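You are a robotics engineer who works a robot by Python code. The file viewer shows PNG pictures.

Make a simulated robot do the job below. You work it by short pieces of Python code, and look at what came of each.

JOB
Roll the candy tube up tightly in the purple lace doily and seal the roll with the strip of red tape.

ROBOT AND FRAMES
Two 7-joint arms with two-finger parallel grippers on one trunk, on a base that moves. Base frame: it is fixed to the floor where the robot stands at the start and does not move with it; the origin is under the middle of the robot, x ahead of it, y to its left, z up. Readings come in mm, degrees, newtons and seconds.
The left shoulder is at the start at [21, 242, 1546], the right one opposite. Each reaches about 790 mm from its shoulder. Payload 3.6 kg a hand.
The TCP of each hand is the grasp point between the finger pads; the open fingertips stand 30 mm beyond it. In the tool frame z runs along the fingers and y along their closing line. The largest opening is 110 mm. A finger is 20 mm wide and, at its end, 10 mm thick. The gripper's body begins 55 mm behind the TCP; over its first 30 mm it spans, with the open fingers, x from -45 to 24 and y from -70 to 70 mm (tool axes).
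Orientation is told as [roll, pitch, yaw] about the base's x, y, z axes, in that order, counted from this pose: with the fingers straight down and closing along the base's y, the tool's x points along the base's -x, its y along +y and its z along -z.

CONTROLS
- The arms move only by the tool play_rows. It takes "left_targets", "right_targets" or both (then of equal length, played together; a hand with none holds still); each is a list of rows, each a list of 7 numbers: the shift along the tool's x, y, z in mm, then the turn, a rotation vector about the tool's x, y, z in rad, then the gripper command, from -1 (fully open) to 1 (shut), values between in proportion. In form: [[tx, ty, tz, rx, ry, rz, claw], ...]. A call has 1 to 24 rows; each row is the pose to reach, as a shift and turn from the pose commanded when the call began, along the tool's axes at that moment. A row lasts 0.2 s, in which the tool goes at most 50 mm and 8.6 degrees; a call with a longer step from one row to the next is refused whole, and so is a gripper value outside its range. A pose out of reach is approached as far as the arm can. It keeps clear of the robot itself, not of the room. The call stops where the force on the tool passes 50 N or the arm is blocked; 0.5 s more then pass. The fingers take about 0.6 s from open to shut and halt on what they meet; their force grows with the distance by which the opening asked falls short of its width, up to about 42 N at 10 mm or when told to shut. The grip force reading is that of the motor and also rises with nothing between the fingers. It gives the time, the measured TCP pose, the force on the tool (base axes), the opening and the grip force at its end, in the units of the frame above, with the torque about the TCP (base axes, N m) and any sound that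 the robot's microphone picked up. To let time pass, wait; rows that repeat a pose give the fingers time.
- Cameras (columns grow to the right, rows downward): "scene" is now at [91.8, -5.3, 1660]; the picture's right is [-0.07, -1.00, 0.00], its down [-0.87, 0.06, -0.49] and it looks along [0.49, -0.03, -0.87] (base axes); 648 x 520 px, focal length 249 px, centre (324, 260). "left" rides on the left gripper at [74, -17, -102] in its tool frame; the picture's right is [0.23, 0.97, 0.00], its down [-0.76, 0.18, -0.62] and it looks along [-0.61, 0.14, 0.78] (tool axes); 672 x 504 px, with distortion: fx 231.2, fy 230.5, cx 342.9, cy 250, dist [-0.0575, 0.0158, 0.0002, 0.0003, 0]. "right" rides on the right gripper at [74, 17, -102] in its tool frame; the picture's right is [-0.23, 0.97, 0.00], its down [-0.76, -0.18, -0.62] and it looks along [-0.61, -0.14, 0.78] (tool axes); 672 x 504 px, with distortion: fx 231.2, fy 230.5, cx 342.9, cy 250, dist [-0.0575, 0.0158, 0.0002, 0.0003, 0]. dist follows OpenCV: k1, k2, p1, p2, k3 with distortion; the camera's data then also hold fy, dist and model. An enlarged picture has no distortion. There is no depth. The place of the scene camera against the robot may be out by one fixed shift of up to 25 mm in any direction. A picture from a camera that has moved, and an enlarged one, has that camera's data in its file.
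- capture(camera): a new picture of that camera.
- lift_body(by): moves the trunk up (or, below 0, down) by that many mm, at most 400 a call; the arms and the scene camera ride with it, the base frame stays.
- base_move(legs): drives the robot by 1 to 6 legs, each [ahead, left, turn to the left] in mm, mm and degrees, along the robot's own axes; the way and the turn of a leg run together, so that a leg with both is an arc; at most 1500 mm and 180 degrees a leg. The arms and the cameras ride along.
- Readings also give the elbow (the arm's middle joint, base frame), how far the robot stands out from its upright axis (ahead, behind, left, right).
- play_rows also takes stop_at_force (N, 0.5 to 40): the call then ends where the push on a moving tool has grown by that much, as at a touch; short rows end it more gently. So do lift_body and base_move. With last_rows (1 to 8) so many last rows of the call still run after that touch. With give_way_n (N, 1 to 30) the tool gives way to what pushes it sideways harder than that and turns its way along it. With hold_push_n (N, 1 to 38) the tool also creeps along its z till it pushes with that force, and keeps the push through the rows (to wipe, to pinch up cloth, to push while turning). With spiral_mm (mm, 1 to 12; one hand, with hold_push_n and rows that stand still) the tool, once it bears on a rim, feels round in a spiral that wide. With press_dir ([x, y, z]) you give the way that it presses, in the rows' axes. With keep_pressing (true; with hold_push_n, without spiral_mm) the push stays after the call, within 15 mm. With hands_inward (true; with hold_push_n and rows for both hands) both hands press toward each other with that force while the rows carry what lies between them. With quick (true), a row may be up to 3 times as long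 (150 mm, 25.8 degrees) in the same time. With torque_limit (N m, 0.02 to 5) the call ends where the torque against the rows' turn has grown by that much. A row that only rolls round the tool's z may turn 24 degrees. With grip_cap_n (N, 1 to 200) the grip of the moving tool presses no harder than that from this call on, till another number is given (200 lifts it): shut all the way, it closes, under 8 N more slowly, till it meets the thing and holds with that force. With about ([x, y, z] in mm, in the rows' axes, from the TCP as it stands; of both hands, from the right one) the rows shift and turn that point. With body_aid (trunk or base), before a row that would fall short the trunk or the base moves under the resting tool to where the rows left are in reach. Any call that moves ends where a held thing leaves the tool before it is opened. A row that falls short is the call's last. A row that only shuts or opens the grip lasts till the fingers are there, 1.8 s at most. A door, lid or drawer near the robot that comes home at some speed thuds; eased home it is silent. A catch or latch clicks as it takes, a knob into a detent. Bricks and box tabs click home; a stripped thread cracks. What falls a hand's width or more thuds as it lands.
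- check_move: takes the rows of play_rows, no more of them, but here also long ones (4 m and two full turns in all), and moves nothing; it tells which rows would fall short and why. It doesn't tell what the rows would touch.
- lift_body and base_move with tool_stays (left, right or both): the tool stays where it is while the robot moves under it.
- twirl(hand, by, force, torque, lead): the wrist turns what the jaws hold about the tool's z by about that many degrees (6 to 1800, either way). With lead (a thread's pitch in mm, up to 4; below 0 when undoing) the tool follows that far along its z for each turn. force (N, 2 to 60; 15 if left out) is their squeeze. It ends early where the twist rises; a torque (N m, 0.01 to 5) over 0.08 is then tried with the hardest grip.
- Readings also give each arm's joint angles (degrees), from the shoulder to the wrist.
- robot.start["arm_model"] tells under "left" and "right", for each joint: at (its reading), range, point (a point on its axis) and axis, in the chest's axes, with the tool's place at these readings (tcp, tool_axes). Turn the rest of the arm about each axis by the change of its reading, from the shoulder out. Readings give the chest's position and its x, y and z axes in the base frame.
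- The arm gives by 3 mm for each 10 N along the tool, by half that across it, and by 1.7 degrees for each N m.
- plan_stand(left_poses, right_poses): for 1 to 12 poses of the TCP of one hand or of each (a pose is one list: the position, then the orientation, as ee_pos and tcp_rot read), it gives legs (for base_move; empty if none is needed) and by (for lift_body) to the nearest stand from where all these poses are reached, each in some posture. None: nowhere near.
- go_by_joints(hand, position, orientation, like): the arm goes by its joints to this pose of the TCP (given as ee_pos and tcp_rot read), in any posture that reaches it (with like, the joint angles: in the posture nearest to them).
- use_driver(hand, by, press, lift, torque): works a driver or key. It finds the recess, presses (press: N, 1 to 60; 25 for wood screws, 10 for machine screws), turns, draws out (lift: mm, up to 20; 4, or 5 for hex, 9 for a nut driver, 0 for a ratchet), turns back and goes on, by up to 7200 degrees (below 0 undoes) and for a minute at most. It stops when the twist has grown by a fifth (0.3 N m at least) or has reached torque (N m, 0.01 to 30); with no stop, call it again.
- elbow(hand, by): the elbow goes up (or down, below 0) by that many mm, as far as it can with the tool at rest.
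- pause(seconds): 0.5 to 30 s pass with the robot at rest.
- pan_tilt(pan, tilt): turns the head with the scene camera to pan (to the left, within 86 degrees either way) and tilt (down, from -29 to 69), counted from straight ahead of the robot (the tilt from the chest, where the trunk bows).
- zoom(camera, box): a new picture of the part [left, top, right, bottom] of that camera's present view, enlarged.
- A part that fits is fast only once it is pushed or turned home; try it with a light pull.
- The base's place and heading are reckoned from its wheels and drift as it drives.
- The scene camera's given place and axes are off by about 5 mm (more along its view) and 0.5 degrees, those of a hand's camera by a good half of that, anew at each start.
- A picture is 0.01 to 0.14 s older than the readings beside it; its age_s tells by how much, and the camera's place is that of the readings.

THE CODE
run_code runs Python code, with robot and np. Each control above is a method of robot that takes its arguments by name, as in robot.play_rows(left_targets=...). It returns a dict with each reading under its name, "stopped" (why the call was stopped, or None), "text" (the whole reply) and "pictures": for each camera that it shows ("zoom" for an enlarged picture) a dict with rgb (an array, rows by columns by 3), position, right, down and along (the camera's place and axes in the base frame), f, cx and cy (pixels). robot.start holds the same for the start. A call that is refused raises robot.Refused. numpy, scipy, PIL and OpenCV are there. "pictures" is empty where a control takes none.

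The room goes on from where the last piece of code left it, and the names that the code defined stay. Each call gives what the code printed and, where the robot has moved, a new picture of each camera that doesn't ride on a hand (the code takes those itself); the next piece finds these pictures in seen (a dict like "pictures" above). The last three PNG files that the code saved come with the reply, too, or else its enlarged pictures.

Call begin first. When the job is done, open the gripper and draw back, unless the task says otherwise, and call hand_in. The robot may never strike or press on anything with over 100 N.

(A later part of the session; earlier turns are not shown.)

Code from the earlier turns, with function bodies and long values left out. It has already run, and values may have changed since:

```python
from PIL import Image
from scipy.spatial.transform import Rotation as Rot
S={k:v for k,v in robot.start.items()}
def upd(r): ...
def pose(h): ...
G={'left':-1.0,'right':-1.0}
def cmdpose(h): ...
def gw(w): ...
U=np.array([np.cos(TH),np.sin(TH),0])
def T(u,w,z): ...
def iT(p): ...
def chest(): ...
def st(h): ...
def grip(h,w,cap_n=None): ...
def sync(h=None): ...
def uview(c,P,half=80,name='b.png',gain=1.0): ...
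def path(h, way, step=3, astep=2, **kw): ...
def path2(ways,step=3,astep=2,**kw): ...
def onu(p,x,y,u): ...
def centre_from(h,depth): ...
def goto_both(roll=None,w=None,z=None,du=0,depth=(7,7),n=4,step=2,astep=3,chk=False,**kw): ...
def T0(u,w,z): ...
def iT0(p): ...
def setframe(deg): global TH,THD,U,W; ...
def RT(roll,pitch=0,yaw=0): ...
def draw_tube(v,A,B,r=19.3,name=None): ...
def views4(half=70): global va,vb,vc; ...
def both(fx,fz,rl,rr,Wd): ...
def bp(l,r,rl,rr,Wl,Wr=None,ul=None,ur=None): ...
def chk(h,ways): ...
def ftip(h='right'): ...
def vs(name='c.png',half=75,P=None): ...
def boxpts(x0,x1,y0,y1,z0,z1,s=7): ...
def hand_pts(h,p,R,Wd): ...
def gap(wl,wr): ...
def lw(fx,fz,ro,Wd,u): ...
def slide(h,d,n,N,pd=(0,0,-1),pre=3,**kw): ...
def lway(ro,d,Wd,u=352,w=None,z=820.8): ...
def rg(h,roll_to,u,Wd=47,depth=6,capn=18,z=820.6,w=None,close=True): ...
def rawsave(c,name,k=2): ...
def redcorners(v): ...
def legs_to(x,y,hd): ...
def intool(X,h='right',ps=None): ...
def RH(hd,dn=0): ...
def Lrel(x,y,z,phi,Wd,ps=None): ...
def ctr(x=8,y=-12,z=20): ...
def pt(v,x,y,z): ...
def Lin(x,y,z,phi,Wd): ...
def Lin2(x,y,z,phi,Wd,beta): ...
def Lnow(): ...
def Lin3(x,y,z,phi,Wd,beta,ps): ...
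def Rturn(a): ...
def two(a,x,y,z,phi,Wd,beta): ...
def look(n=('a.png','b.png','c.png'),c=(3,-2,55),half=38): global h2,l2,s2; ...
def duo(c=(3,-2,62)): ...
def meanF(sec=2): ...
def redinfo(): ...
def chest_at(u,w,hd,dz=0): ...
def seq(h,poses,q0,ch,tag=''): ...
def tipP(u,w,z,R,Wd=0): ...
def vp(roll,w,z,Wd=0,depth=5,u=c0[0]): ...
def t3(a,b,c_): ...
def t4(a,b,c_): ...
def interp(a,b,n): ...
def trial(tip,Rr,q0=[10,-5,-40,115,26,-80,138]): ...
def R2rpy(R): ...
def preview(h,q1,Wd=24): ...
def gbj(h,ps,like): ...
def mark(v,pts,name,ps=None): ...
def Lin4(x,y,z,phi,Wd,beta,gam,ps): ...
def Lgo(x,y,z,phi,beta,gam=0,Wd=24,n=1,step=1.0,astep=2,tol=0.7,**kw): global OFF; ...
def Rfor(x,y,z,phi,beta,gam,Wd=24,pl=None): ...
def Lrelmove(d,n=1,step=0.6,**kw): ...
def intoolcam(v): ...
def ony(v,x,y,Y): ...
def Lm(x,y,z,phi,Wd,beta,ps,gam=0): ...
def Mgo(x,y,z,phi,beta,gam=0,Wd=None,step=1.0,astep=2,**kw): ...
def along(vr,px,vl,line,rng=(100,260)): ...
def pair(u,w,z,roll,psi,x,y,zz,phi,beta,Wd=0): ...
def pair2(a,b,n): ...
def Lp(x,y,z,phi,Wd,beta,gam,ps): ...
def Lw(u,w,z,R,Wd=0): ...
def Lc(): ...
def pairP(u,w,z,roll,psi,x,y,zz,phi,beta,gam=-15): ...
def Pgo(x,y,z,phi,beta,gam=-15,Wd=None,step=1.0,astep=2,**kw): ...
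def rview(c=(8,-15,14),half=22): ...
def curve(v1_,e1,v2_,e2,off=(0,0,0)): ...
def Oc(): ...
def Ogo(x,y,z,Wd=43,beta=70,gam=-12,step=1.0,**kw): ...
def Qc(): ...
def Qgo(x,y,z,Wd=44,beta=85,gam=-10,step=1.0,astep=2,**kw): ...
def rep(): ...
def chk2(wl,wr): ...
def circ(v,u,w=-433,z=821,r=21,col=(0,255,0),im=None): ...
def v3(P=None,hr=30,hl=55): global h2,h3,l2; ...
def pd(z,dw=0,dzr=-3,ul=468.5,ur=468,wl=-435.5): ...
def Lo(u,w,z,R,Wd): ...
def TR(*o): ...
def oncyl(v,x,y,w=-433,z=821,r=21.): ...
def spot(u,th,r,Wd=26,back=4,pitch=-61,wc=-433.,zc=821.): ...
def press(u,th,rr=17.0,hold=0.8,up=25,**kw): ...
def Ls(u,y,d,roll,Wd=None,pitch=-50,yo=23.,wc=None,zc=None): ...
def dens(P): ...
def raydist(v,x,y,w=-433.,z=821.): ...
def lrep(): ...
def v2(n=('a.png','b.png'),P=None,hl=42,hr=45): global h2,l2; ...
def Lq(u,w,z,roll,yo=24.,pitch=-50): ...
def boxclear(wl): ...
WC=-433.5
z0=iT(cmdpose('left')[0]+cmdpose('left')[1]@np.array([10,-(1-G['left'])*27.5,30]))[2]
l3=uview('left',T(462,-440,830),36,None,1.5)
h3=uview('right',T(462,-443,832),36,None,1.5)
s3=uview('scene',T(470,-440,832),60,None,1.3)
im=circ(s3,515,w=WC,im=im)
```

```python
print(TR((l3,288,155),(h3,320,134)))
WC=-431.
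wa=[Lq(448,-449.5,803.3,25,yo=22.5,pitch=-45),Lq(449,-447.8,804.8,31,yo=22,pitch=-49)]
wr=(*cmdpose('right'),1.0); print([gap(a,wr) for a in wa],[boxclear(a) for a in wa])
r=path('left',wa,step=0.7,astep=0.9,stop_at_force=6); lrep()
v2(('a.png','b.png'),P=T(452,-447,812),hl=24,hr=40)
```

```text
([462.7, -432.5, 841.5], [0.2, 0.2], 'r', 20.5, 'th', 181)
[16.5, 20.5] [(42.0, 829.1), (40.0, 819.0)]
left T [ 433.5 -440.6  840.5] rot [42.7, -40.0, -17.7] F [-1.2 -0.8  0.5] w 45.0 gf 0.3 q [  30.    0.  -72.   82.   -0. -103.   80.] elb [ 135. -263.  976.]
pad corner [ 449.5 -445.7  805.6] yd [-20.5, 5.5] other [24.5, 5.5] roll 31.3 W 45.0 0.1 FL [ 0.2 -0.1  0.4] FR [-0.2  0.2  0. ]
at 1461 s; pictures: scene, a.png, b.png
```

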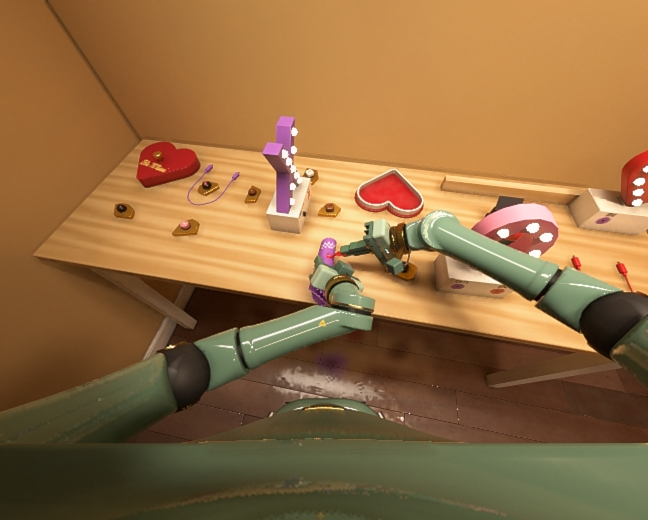

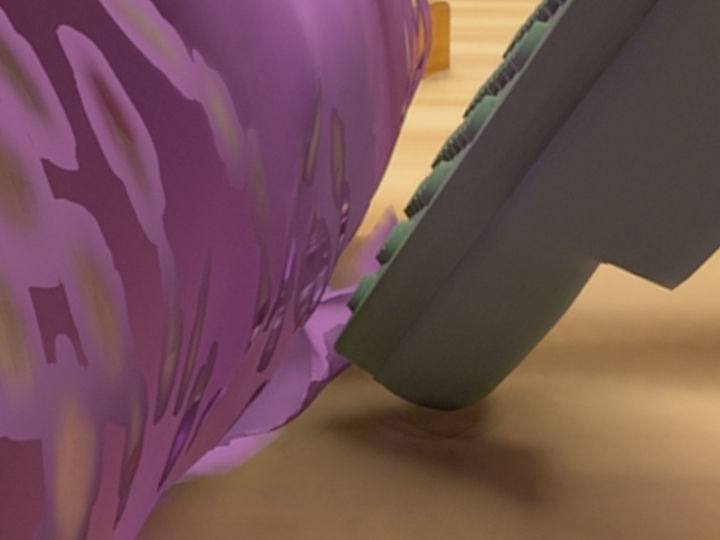

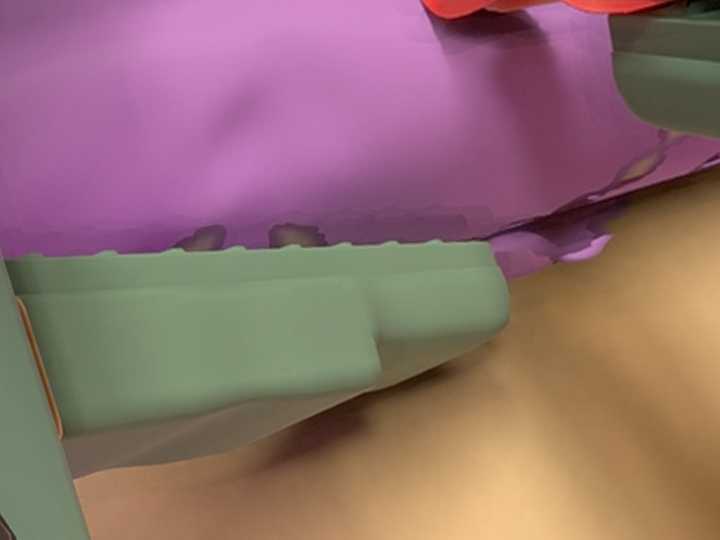

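```python
sync('left')
grip('left',0,12); upd(robot.pause(seconds=0.8)); sync('left'); lrep()
l2=uview('left',T(452,-445,812),24,'a.png',1.5)
h3=uview('right',T(462,-443,826),40,'b.png',1.5)
l3=uview('left',T(440,-436,821),90,None,1.4)
im=l3['rgb'].copy()
for u,c in ((465,(0,255,0)),(400,(255,255,0)),(360,(0,255,255))): im=circ(l3,u,w=WC,im=im,col=c)
Image.fromarray(im).save('c.png')
```

```text
left T [ 433.7 -440.8  840.6] rot [42.8, -40.3, -17.8] F [-0.2 -0.4  0.6] w 40.2 gf 11.0 q [  30.    0.  -72.   82.   -0. -103.   80.] elb [ 132. -263.  976.]
pad corner [ 449.8 -443.8  806.9] yd [-18.3, 5.4] other [21.9, 5.4] roll 31.2 W 40.2 10.9 FL [ 0.4 -0.5  1.2] FR [-0.2  0.5  0. ]
at 1464 s; pictures: scene, a.png, b.png, c.png
```

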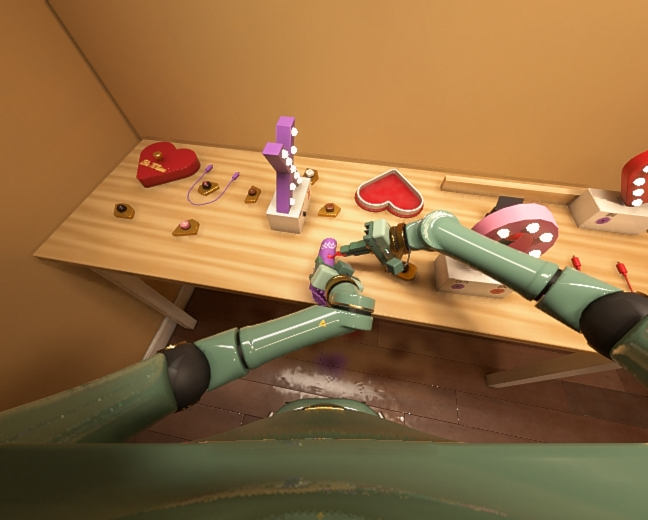

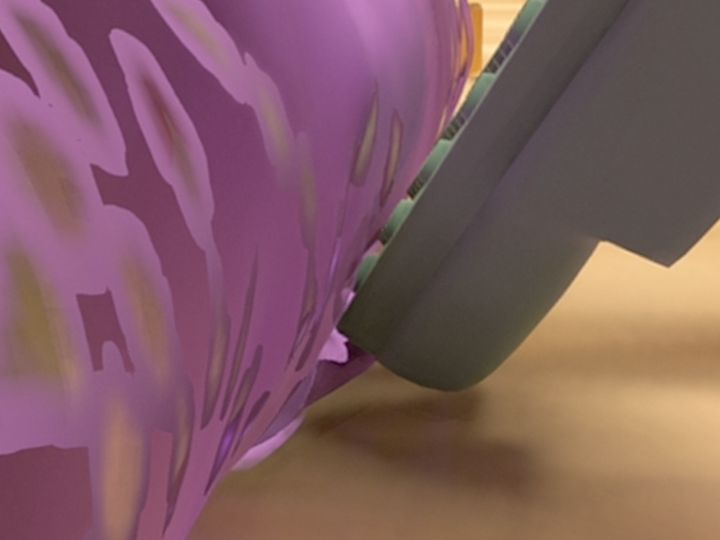

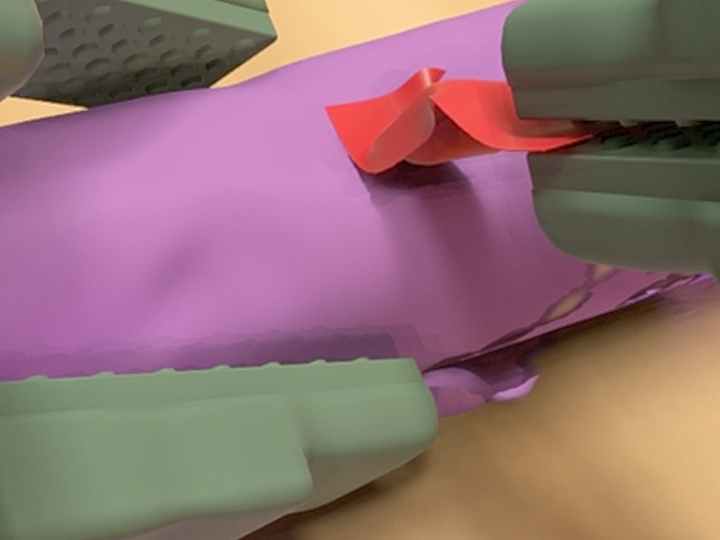

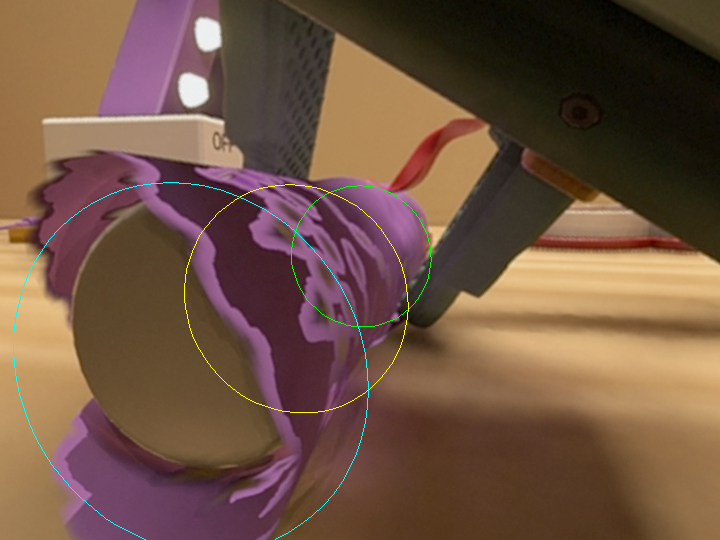

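```python
print(oncyl(h3,326,106,w=-429.5,z=821.5,r=20.8),oncyl(h3,375,175,w=-429.5,z=821.5,r=20.8),oncyl(h3,440,165,w=-429.5,z=821.5,r=21.5))
C0=np.array([-429.5,821.6]); L0=cmdpose('left'); Rr0=cmdpose('right'); rt0=iT(Rr0[0]+30*Rr0[1][:,2]); TA0=155.
def turned(D,dz=0.):
    Q=Rot.from_rotvec(-np.radians(D)*U).as_matrix(); c0=T(0,*C0); c1=T(0,C0[0]+21*np.radians(D),C0[1]+dz)
    return (c1+Q@(L0[0]-c0),Q@L0[1],1.0)
def cen(D): return np.array([C0[0]+21*np.radians(D),C0[1]])
def surf(D,th,r=21.): a=np.radians(th); return cen(D)+r*np.array([-np.sin(a),-np.cos(a)])
def follow(D,roll=58,du=0,off=(0,0)):
    q=rt0[1:]+surf(D,TA0+D)-surf(0,TA0)+np.array(off,float); return tipP(rt0[0]+du,q[0],q[1],RT(roll,0,0))
print(rt0,surf(0,TA0),np.linalg.norm(rt0[1:]-surf(0,TA0)))
for D in (0,12,25,45,65,80): print(D,gap(turned(D),follow(D,du=min(D/10,3))),iT(turned(D)[1][:,1]).round(2))
seq('left',[turned(D) for D in (25,45,65,80)],S['left_joint angles'],chest(),'L')
```

```text
(462.5, 169) (464.1, 142) (471.4, 139)
[ 473.5 -468.   858. ] [-438.3749835   840.63246353] 34.34054347187388
0 20.9 [-0.    0.86  0.52]
12 29.2 [-0.    0.94  0.33]
25 28.0 [-0.    0.99  0.11]
45 24.5 [-0.    0.97 -0.24]
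65 20.4 [-0.    0.83 -0.56]
80 18.0 [-0.    0.66 -0.75]
L
  [29, 12, -67, 95, 6, -85, 85] e0 m35@2 elb[120, -202, 975] wr[290, -436, 967]
  [28, 20, -64, 100, 9, -65, 88] e0 m43@2 elb[103, -158, 981] wr[290, -378, 964]
  [25, 27, -60, 99, 10, -41, 91] e0 m45@4 elb[84, -126, 988] wr[290, -324, 943]
  [23, 30, -58, 95, 10, -21, 91] e0 m49@4 elb[72, -114, 991] wr[290, -290, 918]
at 1464 s; pictures: none, as the robot has not moved
```

```python
TA0=142.
r=path2([(turned(D),follow(D,du=min(D/10,3),off=(D/25.,0))) for D in (12,25)],step=1.2,astep=1.2,stop_at_force=6); lrep()
c=cen(25)
l2=uview('left',T(455,c[0]-15,815),28,'a.png',1.5)
h3=uview('right',T(462,c[0]-12,826),40,'b.png',1.5)
```

```text
left T [ 433.8 -423.6  843.4] rot [9.6, -48.3, 5.9] F [ 0.3 -0.2  1.2] w 40.1 gf 11.0 q [ 30.  12. -68.  95.   7. -86.  86.] elb [ 124. -204.  978.]
right T [ 475.1 -475.1  879. ] rot [57.7, 0.3, 13.0] F [-0.4 -0.   0.1] w 1.5 gf 21.6 q [ 47.  32. -66.  81. 116. -46.  36.] elb [ 293. -849. 1058.]
pad corner [ 449.8 -440.6  813.9] yd [-10.3, 6.0] other [29.8, 6.0] roll 6.4 W 40.1 10.7 FL [0.7 0.3 1.4] FR [-0.6  0.5  0. ]
at 1469 s; pictures: scene, a.png, b.png
```

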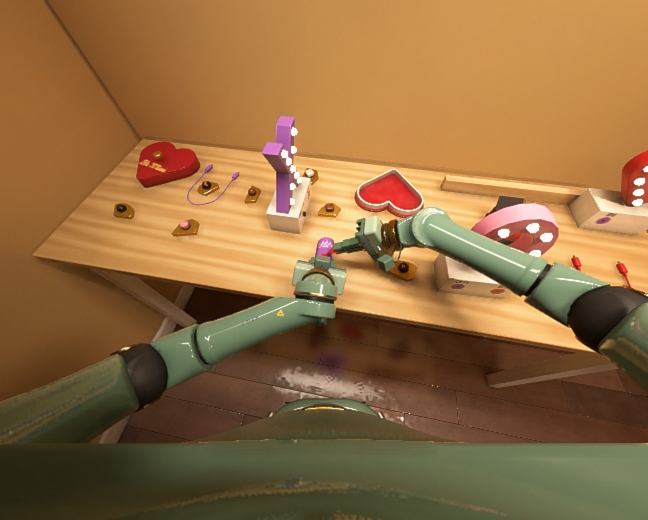

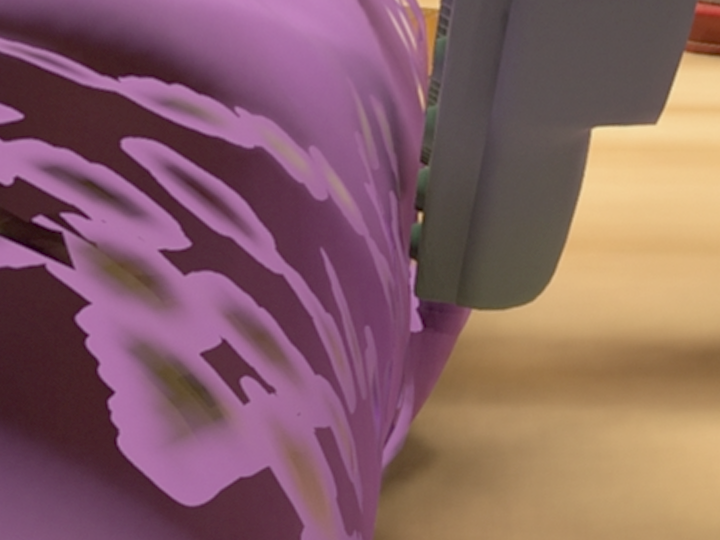

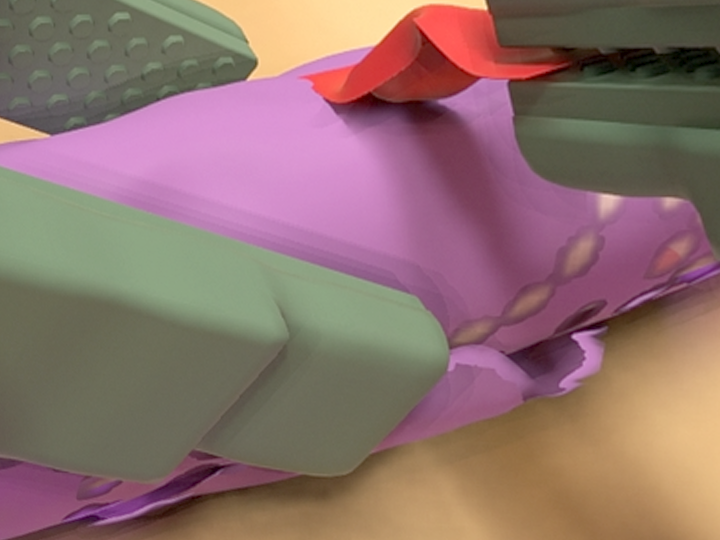

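```python
r=path2([(turned(D),follow(D,du=3,off=(1+(D-25)/23.,(D-25)/23.*2))) for D in (36,48)],step=1.2,astep=1.2,stop_at_force=6); lrep()
c=cen(48)
l2=uview('left',T(458,c[0]-12,826),36,'a.png',1.5)
h3=uview('right',T(464,c[0]-14,826),36,'b.png',1.5)
s3=uview('scene',T(462,c[0]-10,832),60,'c.png',1.3)
```

```text
left T [ 433.  -406.8  842.3] rot [-24.3, -46.5, 31.4] F [-0.1  0.5  3.6] w 40.2 gf 11.5 q [ 28.  22. -65. 100.   9. -63.  91.] elb [ 104. -150.  986.]
right T [ 477.3 -457.3  882.1] rot [57.7, 0.3, 13.0] F [-0.2 -0.3  0. ] w 1.5 gf 21.5 q [ 48.  30. -67.  79. 114. -45.  38.] elb [ 298. -833. 1053.]
pad corner [ 449.2 -433.7  821.8] yd [-2.8, -0.0] other [37.4, -0.0] roll -16.5 W 40.2 11.5 FL [ 0.2 -0.2  3.8] FR [-0.9  0.5 -0.2]
at 1474 s; pictures: scene, a.png, b.png, c.png
```

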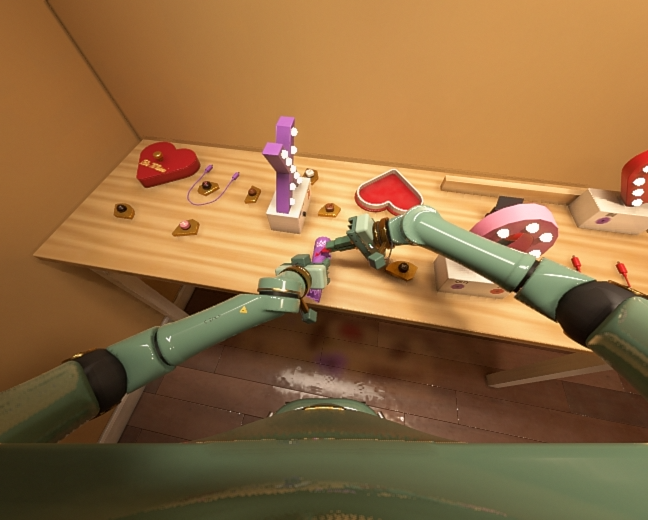

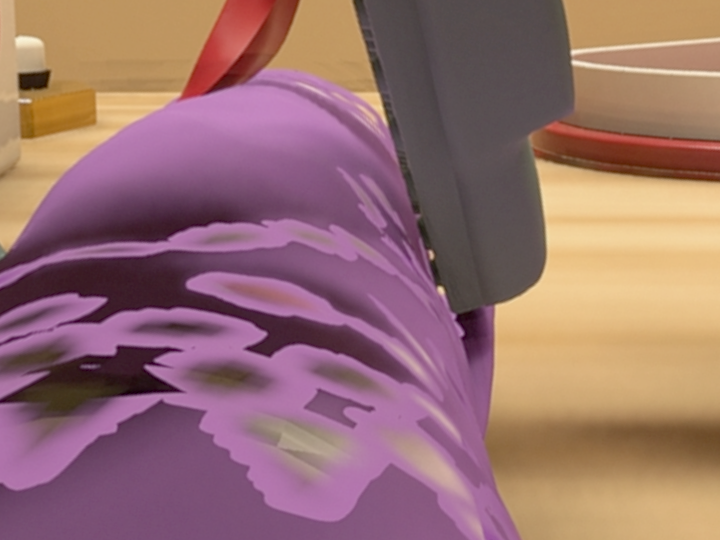

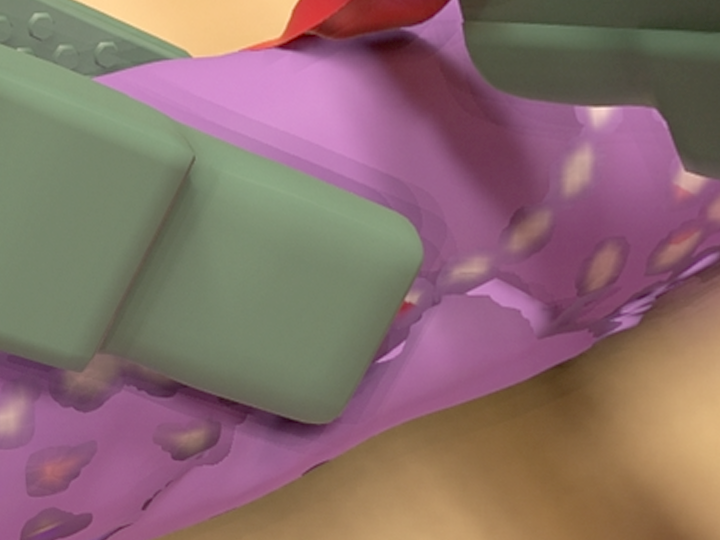

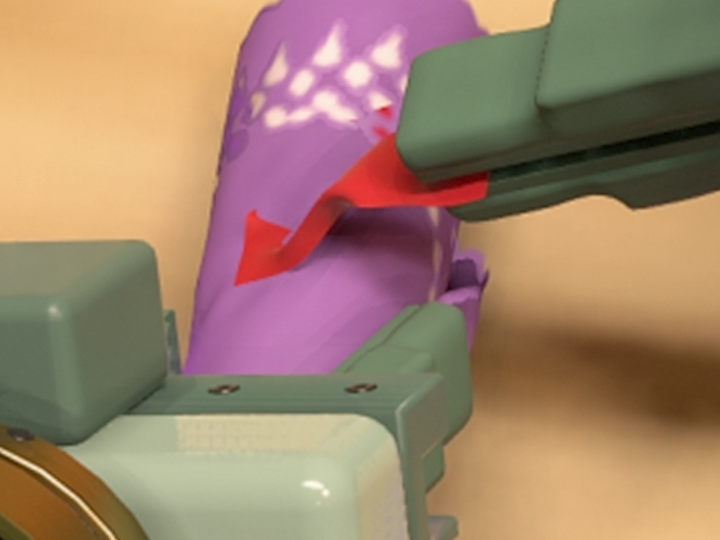

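```python
def cnow():
    p,R=pose('left'); Q=R@L0[1].T; return iT(p+Q@(T(450,*C0)-L0[0]))[1:]
c=cnow(); print(c)
for rr in (21.5,24.5):
    print(rr,[oncyl(h3,x,y,w=c[0],z=c[1],r=rr) for x,y in [(490,280),(440,300),(545,330),(400,350),(465,270),(600,335),(240,430),(130,510)]])
print([oncyl(s3,x,y,w=c[0]-1.5,z=c[1],r=21) for x,y in [(235,285),(248,210),(290,266),(287,232)]])
h4=uview('right',T(468,c[0]-22,825),18,'a.png',1.5)
s4=uview('scene',T(466,c[0]-20,826),26,'b.png',1.4)
```

```text
[-413.21908782  821.11550249]
21.5 [(474.2, 105), (468.5, 105), (481.6, 76), (463.7, 94), (471.6, 111), None, (446.1, 89), (434.5, 72)]
24.5 [(472.7, 110), (467.0, 110), (478.8, 89), (462.1, 101), (470.2, 115), (486.6, 76), (444.9, 98), (433.3, 87)]
[(451.2, 214), (466.6, 217), (454.4, 188), (461.1, 193)]
at 1474 s; pictures: a.png, b.png
```

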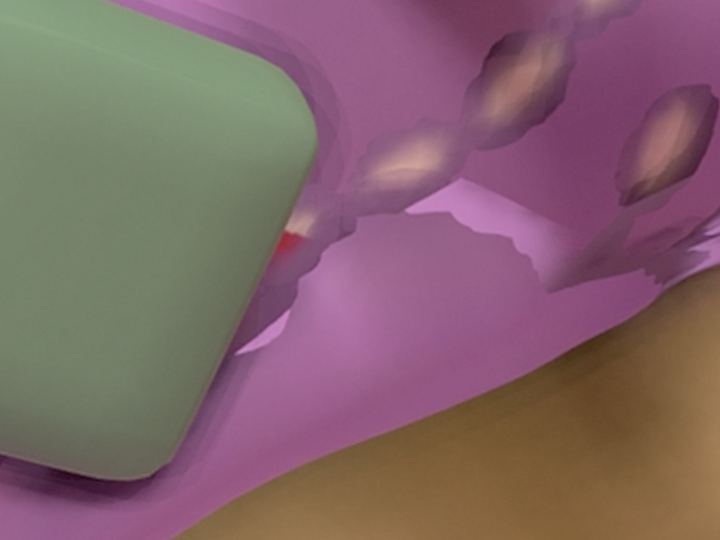

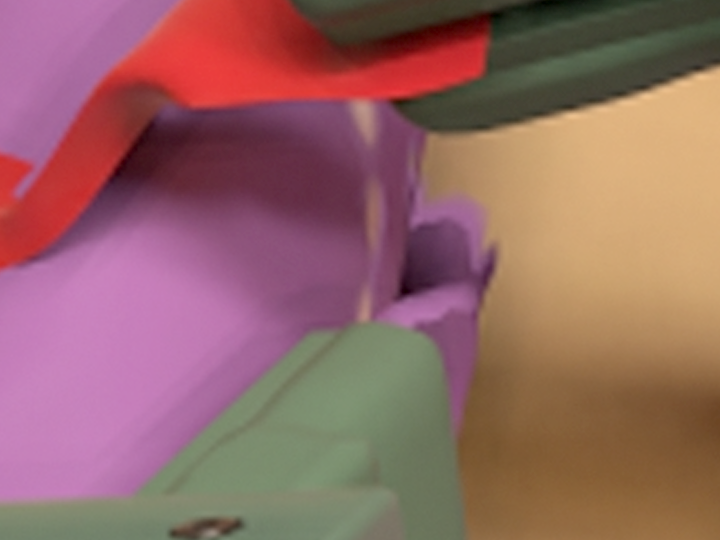

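```python
def turnedC(D,c):
    Q=Rot.from_rotvec(-np.radians(D)*U).as_matrix(); return (T(0,*c)+Q@(L0[0]-T(0,*C0)),Q@L0[1],1.0)
def sp_(c,th,r=21.): a=np.radians(th); return np.array(c)+r*np.array([-np.sin(a),-np.cos(a)])
def flapP(D,c,ang,Lf,roll,u=476.5):
    q=sp_(c,TA0+D)+Lf*np.array([-np.cos(np.radians(ang)),np.sin(np.radians(ang))]); return tipP(u,q[0],q[1],RT(roll,0,0))
rc=cmdpose('right'); rt=iT(rc[0]+30*rc[1][:,2]); v=rt[1:]-sp_(cen(48),190); print(rt,np.linalg.norm(v),np.degrees(np.arctan2(v[1],-v[0])))
def invol(c,th_a,th,Lf,roll,u=476.5,r=21.5,dn=0.):
    a=np.radians(th); l=Lf-r*np.radians(th_a-th); q=sp_(c,th,r+dn)+l*np.array([np.cos(a),-np.sin(a)]); return tipP(u,q[0],q[1],RT(roll,0,0))
CL=np.array([-412.,858.])
WL=[(turnedC(48,(-412,832)),flapP(48,(-412,832),42,34,56)),(turnedC(62,(-412,848)),flapP(62,(-412,848),48,34,50)),(turnedC(80,CL),flapP(80,CL,55,34,45))]
for a,b in WL: print(gap(a,b),boxclear(a)[1])
for th,ro in ((210,45),(190,50),(170,52),(150,52),(128,50),(128,56)): 
    b=invol(CL,222,th,35.5,ro); print(th,ro,gap(WL[-1][0],b),iT(b[0]+30*b[1][:,2]).round(1))
for ro in (60,70,85):
    q=sp_(CL,180-ro,21); b=tipP(476,q[0],q[1],RT(ro,0,0)); P=np.array([iT(x) for x in hand_pts('right',b[0],b[1],10)]); print(ro,gap(WL[-1][0],b),P[:,2].min().round(),P[P[:,1]<-575,2].min().round())
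seq('left',[a for a,b in WL],S['left_joint angles'],chest(),'L'); seq('right',[b for a,b in WL]+[invol(CL,222,128,35.5,52),b],S['right_joint angles'],chest(),'R')
```

```text
[ 476.5        -431.83157843  864.13273699] 32.14182967581107 42.83229032479123
28.2 850.0
26.8 846.4
24.2 831.6
210 45 24.8 [ 476.5 -428.1  892.1]
190 50 21.4 [ 476.5 -431.4  883.3]
170 52 17.5 [ 476.5 -431.5  876.4]
150 52 13.9 [ 476.5 -430.1  872.4]
128 50 12.0 [ 476.5 -429.1  871.1]
128 56 13.2 [ 476.5 -429.1  871.1]
60 13.5 850.0 901.0
70 15.2 828.0 870.0
85 17.1 798.0 828.0
L
  [29, 22, -64, 102, 11, -64, 90] e0 m42@4 elb[107, -146, 986] wr[290, -370, 972]
  [28, 27, -62, 104, 13, -51, 93] e0 m40@4 elb[95, -124, 993] wr[290, -337, 974]
  [25, 30, -58, 102, 13, -29, 94] e0 m42@4 elb[78, -109, 995] wr[290, -302, 955]
R
  [50, 31, -69, 82, 111, -45, 43] e0 m53@5 elb[304, -839, 1063] wr[477, -616, 998]
  [56, 31, -73, 86, 103, -48, 58] e0 m54@2 elb[322, -834, 1085] wr[477, -595, 1034]
  [61, 29, -77, 87, 99, -52, 68] e0 m52@2 elb[336, -823, 1100] wr[477, -573, 1057]
  [52, 30, -70, 83, 105, -47, 50] e0 m53@2 elb[311, -832, 1068] wr[477, -602, 1007]
  [31, 16, -37, 57, 142, -69, 2] e0 m22@5 elb[240, -777, 990] wr[476, -652, 879]
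at 1474 s; pictures: none, as the robot has not moved
```

```python
grip('left',0,19)
WL=[(turnedC(48,(-412,832)),flapP(48,(-412,832),43,32,56)),(turnedC(62,(-412,848)),flapP(62,(-412,848),48,32,50)),(turnedC(80,CL),flapP(80,CL,54,32,46))]
r=path2(WL[:1],step=1.2,astep=1.2,stop_at_force=8); lrep(); c=cnow(); print(c)
h3=uview('right',T(464,c[0]-14,c[1]+5),36,'a.png',1.5)
s3=uview('scene',T(450,c[0]-10,c[1]+8),110,'b.png',1.3)
l2=uview('left',T(440,c[0],c[1]),80,'c.png',1.5)
```

```text
left T [ 432.6 -406.7  842.5] rot [-24.4, -46.1, 31.5] F [ 0.5 -0.2  1.8] w 39.8 gf 15.9 q [ 28.  22. -65. 100.   9. -63.  91.] elb [ 103. -151.  983.]
left T [ 432.8 -408.1  852.5] rot [-24.1, -46.4, 31.3] F [-0.2  1.1 -1.3] w 39.6 gf 19.8 q [ 28.  22. -64. 102.  10. -65.  90.] elb [ 104. -151.  985.]
right T [ 474.9 -457.3  891.2] rot [55.6, 0.2, 12.9] F [ 0.2 -0.3  0.1] w 1.5 gf 21.4 q [ 50.  31. -69.  82. 110. -45.  44.] elb [ 303. -836. 1065.]
pad corner [ 449.1 -434.6  831.8] yd [-6.5, -9.4] other [33.1, -9.4] roll -16.4 W 39.6 19.8 FL [-0.4  0.4 -1. ] FR [-0.1 -0.5  0. ]
[-414.38389213  831.26492241]
at 1478 s; pictures: scene, a.png, b.png, c.png
```

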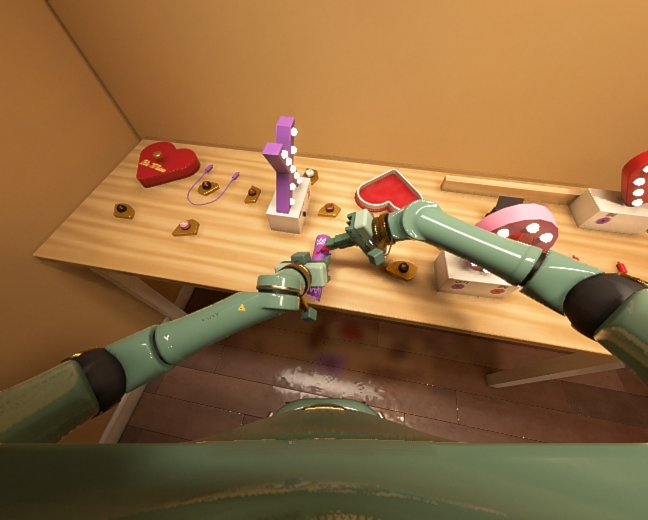

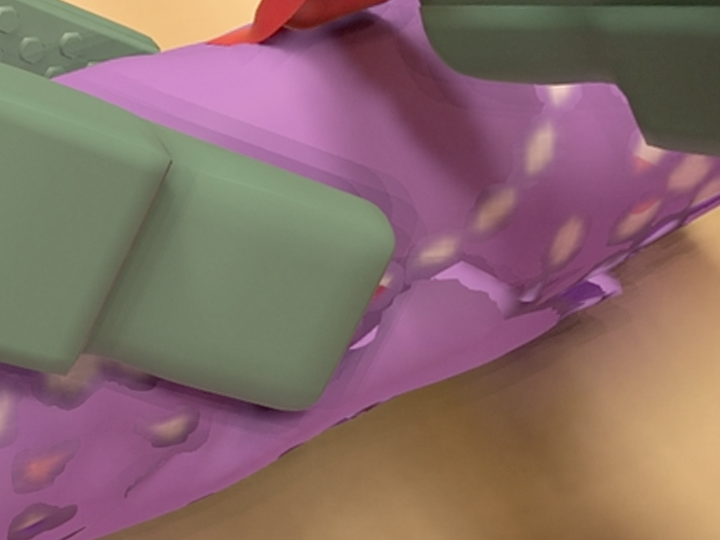

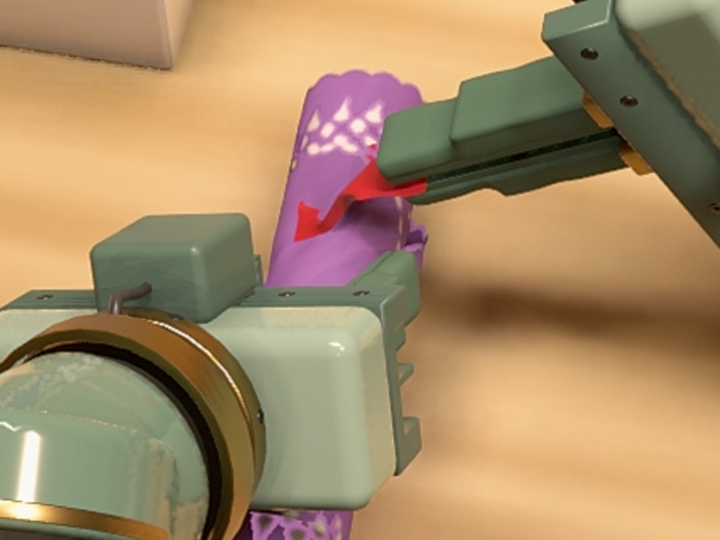

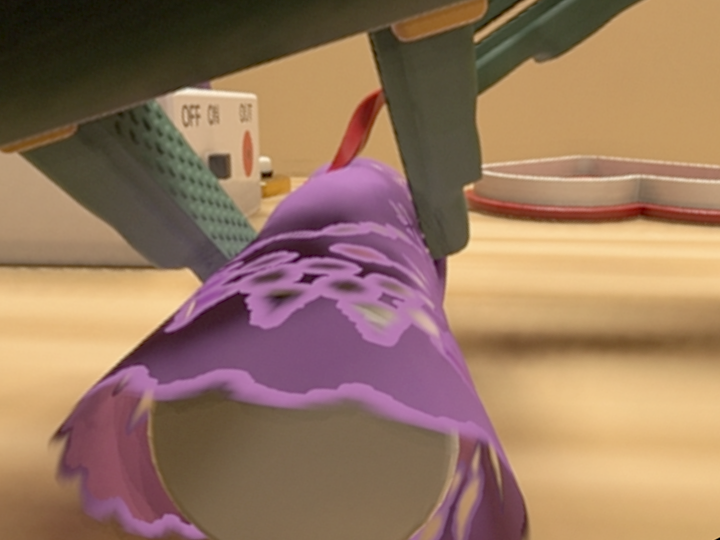

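```python
r=path2(WL[1:],step=1.5,astep=1.2,stop_at_force=8); lrep(); c=cnow(); print(c); rep()
h3=uview('right',T(466,c[0]-10,c[1]+12),36,'a.png',1.5)
s3=uview('scene',T(466,c[0]-6,c[1]+18),55,'b.png',1.3)
l2=uview('left',T(466,c[0]-4,c[1]+14),48,'c.png',1.5)
```

```text
left T [ 433.5 -396.5  869.5] rot [-60.1, -29.8, 53.8] F [ 0.1 -1.  -0.4] w 39.6 gf 20.0 q [ 25.  30. -58. 102.  13. -29.  94.] elb [  81. -109.  996.]
right T [ 478.3 -437.8  921.6] rot [45.5, 0.4, 12.9] F [-0.8  0.7 -1. ] w 1.5 gf 21.4 q [ 61.  29. -77.  86. 100. -51.  67.] elb [ 340. -824. 1100.]
pad corner [ 449.6 -429.9  866.5] yd [-33.6, -30.8] other [6.0, -30.8] roll -48.8 W 39.6 20.3 FL [ 0.7 -0.5 -0.6] FR [-0.9  0.7 -0.5]
[-413.19535268  855.22184366]
corner [ 462.7 -418.7  876.5] rtip [ 478.1 -416.4  900.5] d 28.6 FL [ 0.6 -0.7 -0.2] FR [-0.7  0.5 -0.7] w 39.6 1.5
at 1485 s; pictures: scene, a.png, b.png, c.png
```

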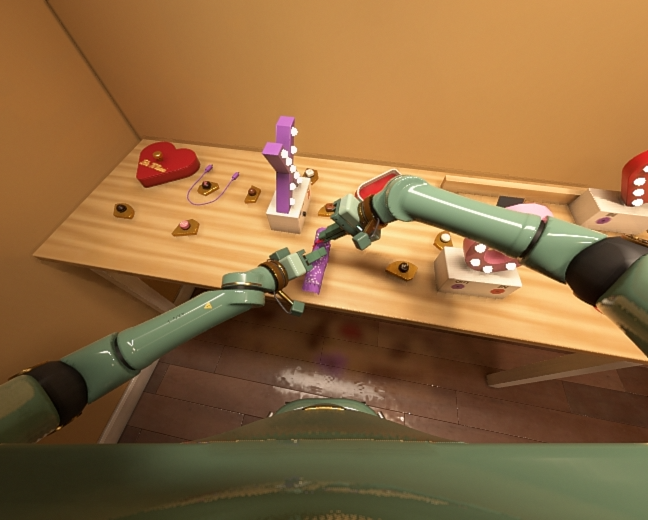

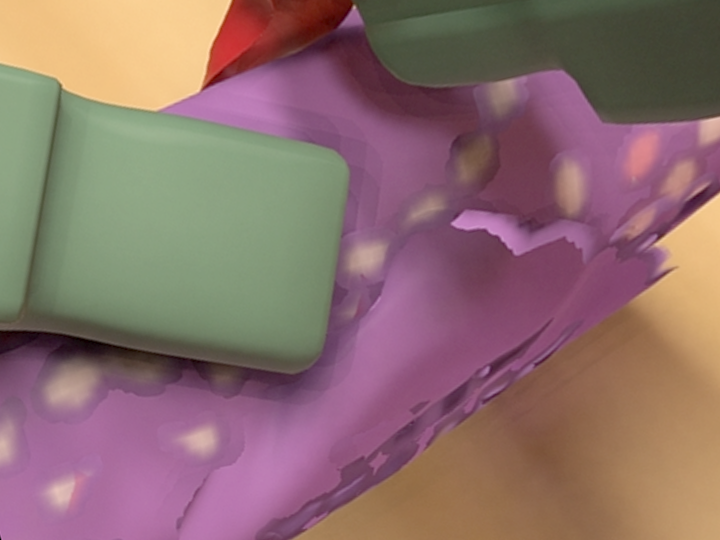

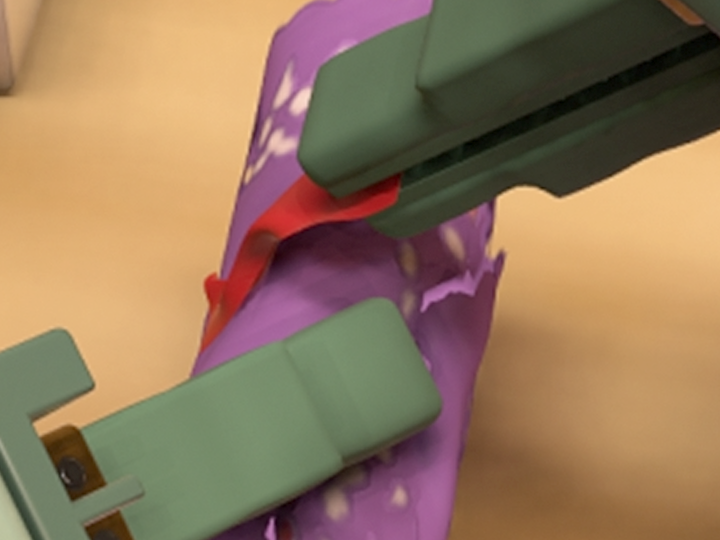

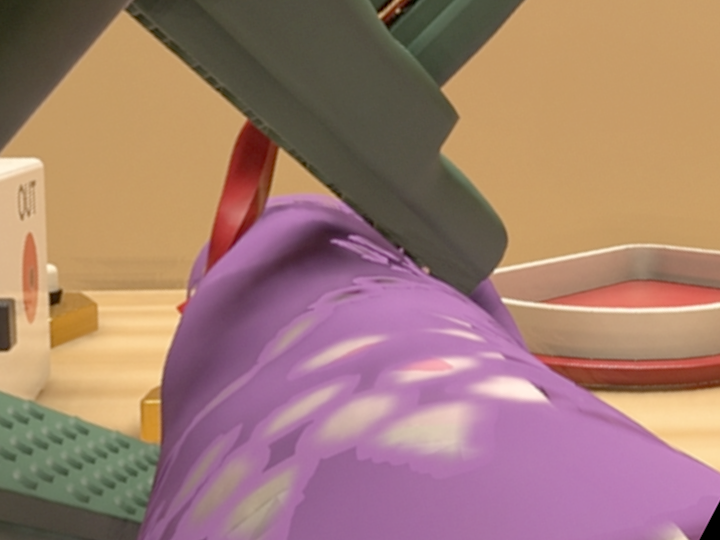

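```python
CM=np.array([-413.0,856.0])
def lay(th,Lf=33.0,roll=50,u=476.0,dn=0.): return invol(CM,222,th,Lf,roll,u=u,dn=dn)
r=path('right',[lay(222,31.5,47),lay(205,32,48),lay(185,32.5,50)],step=1.0,astep=1.2,stop_at_force=3); rep()
def v4(hr=30):
    global h3,s3,l2
    c=cnow(); h3=uview('right',T(470,c[0]-10,c[1]+16),hr,'a.png',1.5); s3=uview('scene',T(468,c[0]-6,c[1]+18),42,'b.png',1.3); l2=uview('left',T(466,c[0]-4,c[1]+14),40,'c.png',1.5)
v4()
```

```text
right T [ 475.4 -451.7  899.1] rot [49.7, 0.4, 13.0] F [-0.   1.1  2. ] w 1.5 gf 22.0 q [ 56.  31. -74.  84. 104. -48.  56.] elb [ 321. -831. 1082.]
corner [ 463.6 -418.5  877. ] rtip [ 475.3 -428.9  879.6] d 15.8 FL [ 0.6 -1.1 -3. ] FR [-0.6  0.7  1.6] w 39.6 1.5
at 1492 s; pictures: scene, a.png, b.png, c.png
```

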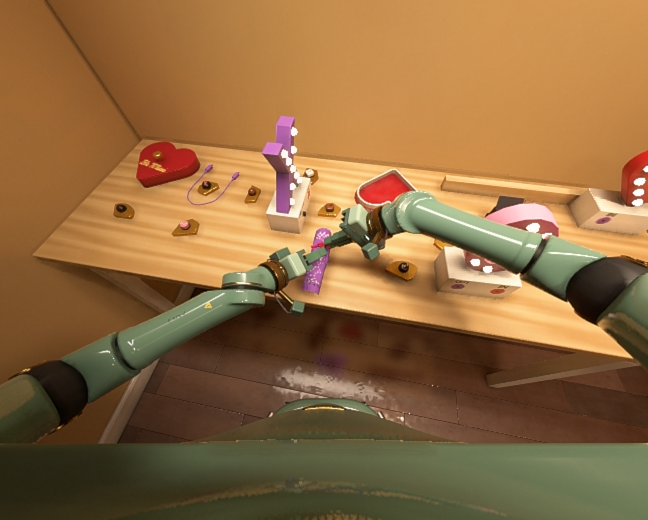

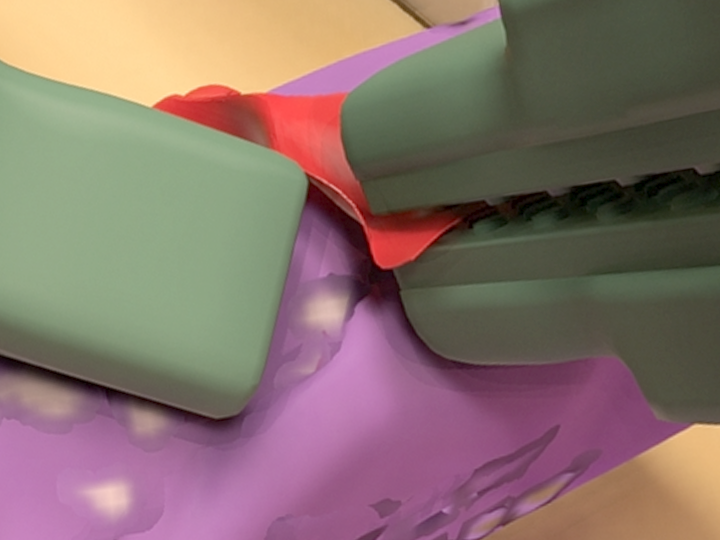

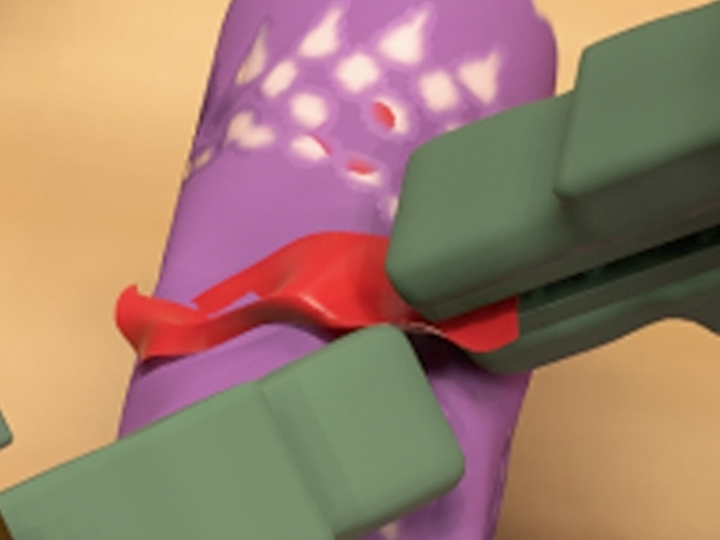

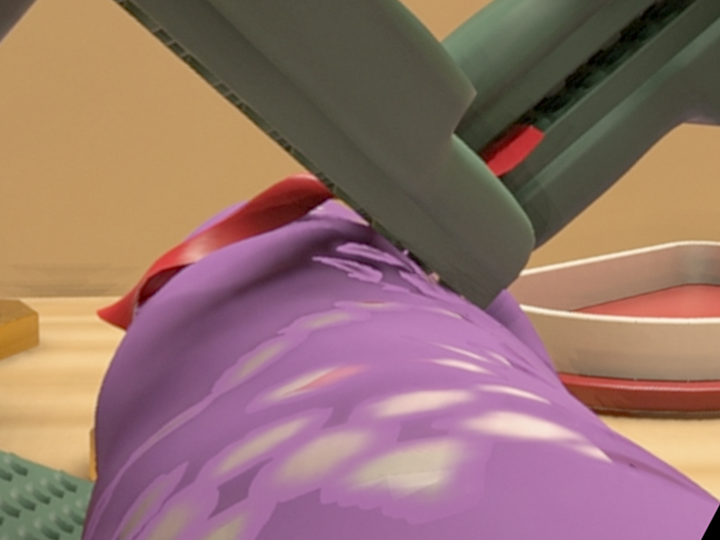

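```python
def pol(th,r,roll,u=477.): q=sp_(CM,th,r); return tipP(u,q[0],q[1],RT(roll,0,0))
def rrep():
    upd(robot.pause(seconds=0.7)); p,R=pose('right'); t=iT(p+30*R[:,2]); c=cnow(); v=t[1:]-c; a=np.arctan2(-v[0],-v[1]); F=iT(S['right_mean force']); n=v/np.linalg.norm(v); tt=np.array([-np.cos(a),np.sin(a)])
    print('tip u',t[0].round(1),'th',round(np.degrees(a)%360),'r',np.linalg.norm(v).round(1),'Fn',(F[1:]@n).round(1),'Ft',(F[1:]@tt).round(1),'Fu',F[0].round(1),'FL',iT(S['left_mean force']).round(1),'c',c.round(1),'W',S['left_grip_width'],S['right_grip_width'])
print(gap((*cmdpose('left'),gw(40)),pol(140,28,38)))
r=path('right',[pol(147,31,46),pol(144,30.5,38)],step=0.8,astep=1.0,stop_at_force=4); rrep()
r=path('right',[pol(140,29.5,38)],step=0.6,astep=1.0,stop_at_force=2); rrep()
v4()
```

```text
4.3
right T [ 475.9 -448.2  904.9] rot [37.8, 0.1, 13.0] F [-1.2  1.6  1. ] w 1.5 gf 21.0 q [ 64.  28. -81.  86.  97. -56.  74.] elb [ 343. -815. 1107.]
tip u 475.9 th 147 r 30.2 Fn 0.3 Ft 1.3 Fu -0.5 FL [ 0.9 -0.8 -2.3] c [-413.2  856. ] W 39.6 1.5
right T [ 477.9 -450.8  903.6] rot [37.9, 0.1, 13.0] F [-0.7  2.2  0.4] w 1.5 gf 21.8 q [ 63.  29. -80.  86.  97. -56.  73.] elb [ 338. -817. 1110.]
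tip u 477.9 th 142 r 30.3 Fn -1.1 Ft 2.4 Fu -0.8 FL [ 0.9 -2.1 -1.6] c [-413.8  855.9] W 39.6 1.5
at 1498 s; pictures: scene, a.png, b.png, c.png
```

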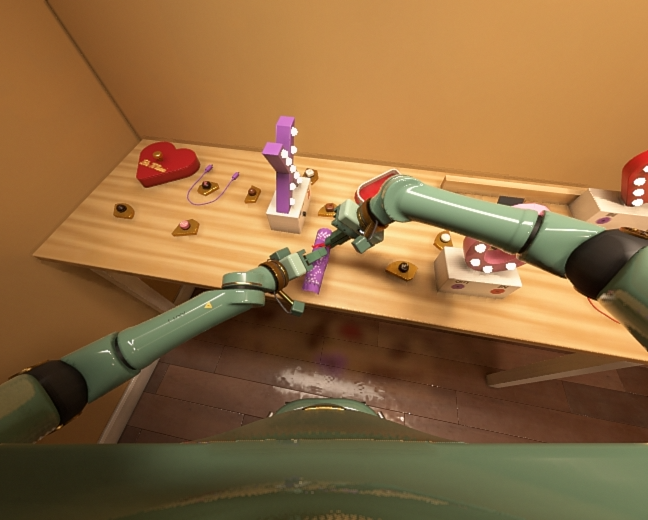

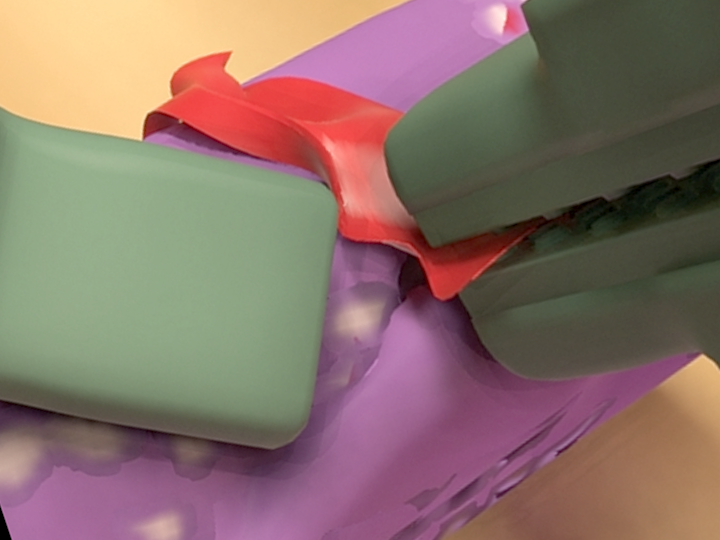

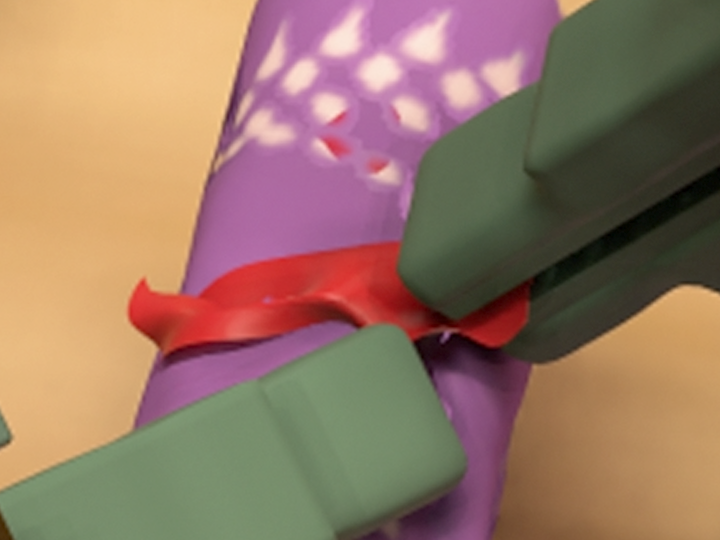

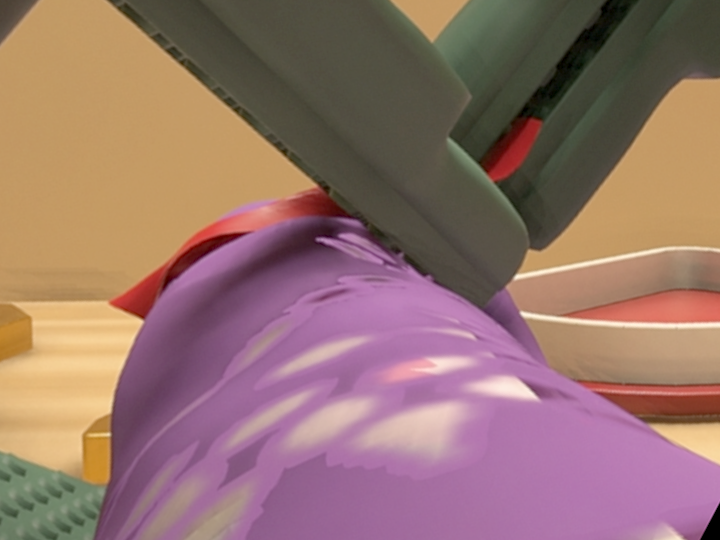

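```python
r=path('right',[pol(139.5,26.5,38,u=476.5)],step=0.6,astep=1.0); rrep()
r=path('right',[pol(137,24,39,u=476.5)],step=0.5,astep=1.0); rrep()
v4()
```

```text
right T [ 476.7 -449.5  901.2] rot [37.7, 0.0, 13.0] F [-1.   0.2  1.7] w 1.5 gf 21.9 q [ 63.  28. -81.  85.  96. -56.  73.] elb [ 341. -814. 1107.]
tip u 476.7 th 141 r 27.6 Fn 0.2 Ft 0.8 Fu -1.4 FL [ 1.1 -0.4 -2.2] c [-413.7  855.9] W 39.6 1.5
right T [ 476.3 -449.1  896.9] rot [38.7, 0.3, 13.0] F [-0.3  0.8  2.6] w 1.5 gf 22.2 q [ 62.  28. -80.  85.  97. -55.  72.] elb [ 341. -816. 1103.]
tip u 476.3 th 137 r 24.4 Fn 1.0 Ft 1.8 Fu -0.5 FL [ 0.8 -0.6 -3.4] c [-413.7  855.8] W 39.6 1.5
at 1504 s; pictures: scene, a.png, b.png, c.png
```

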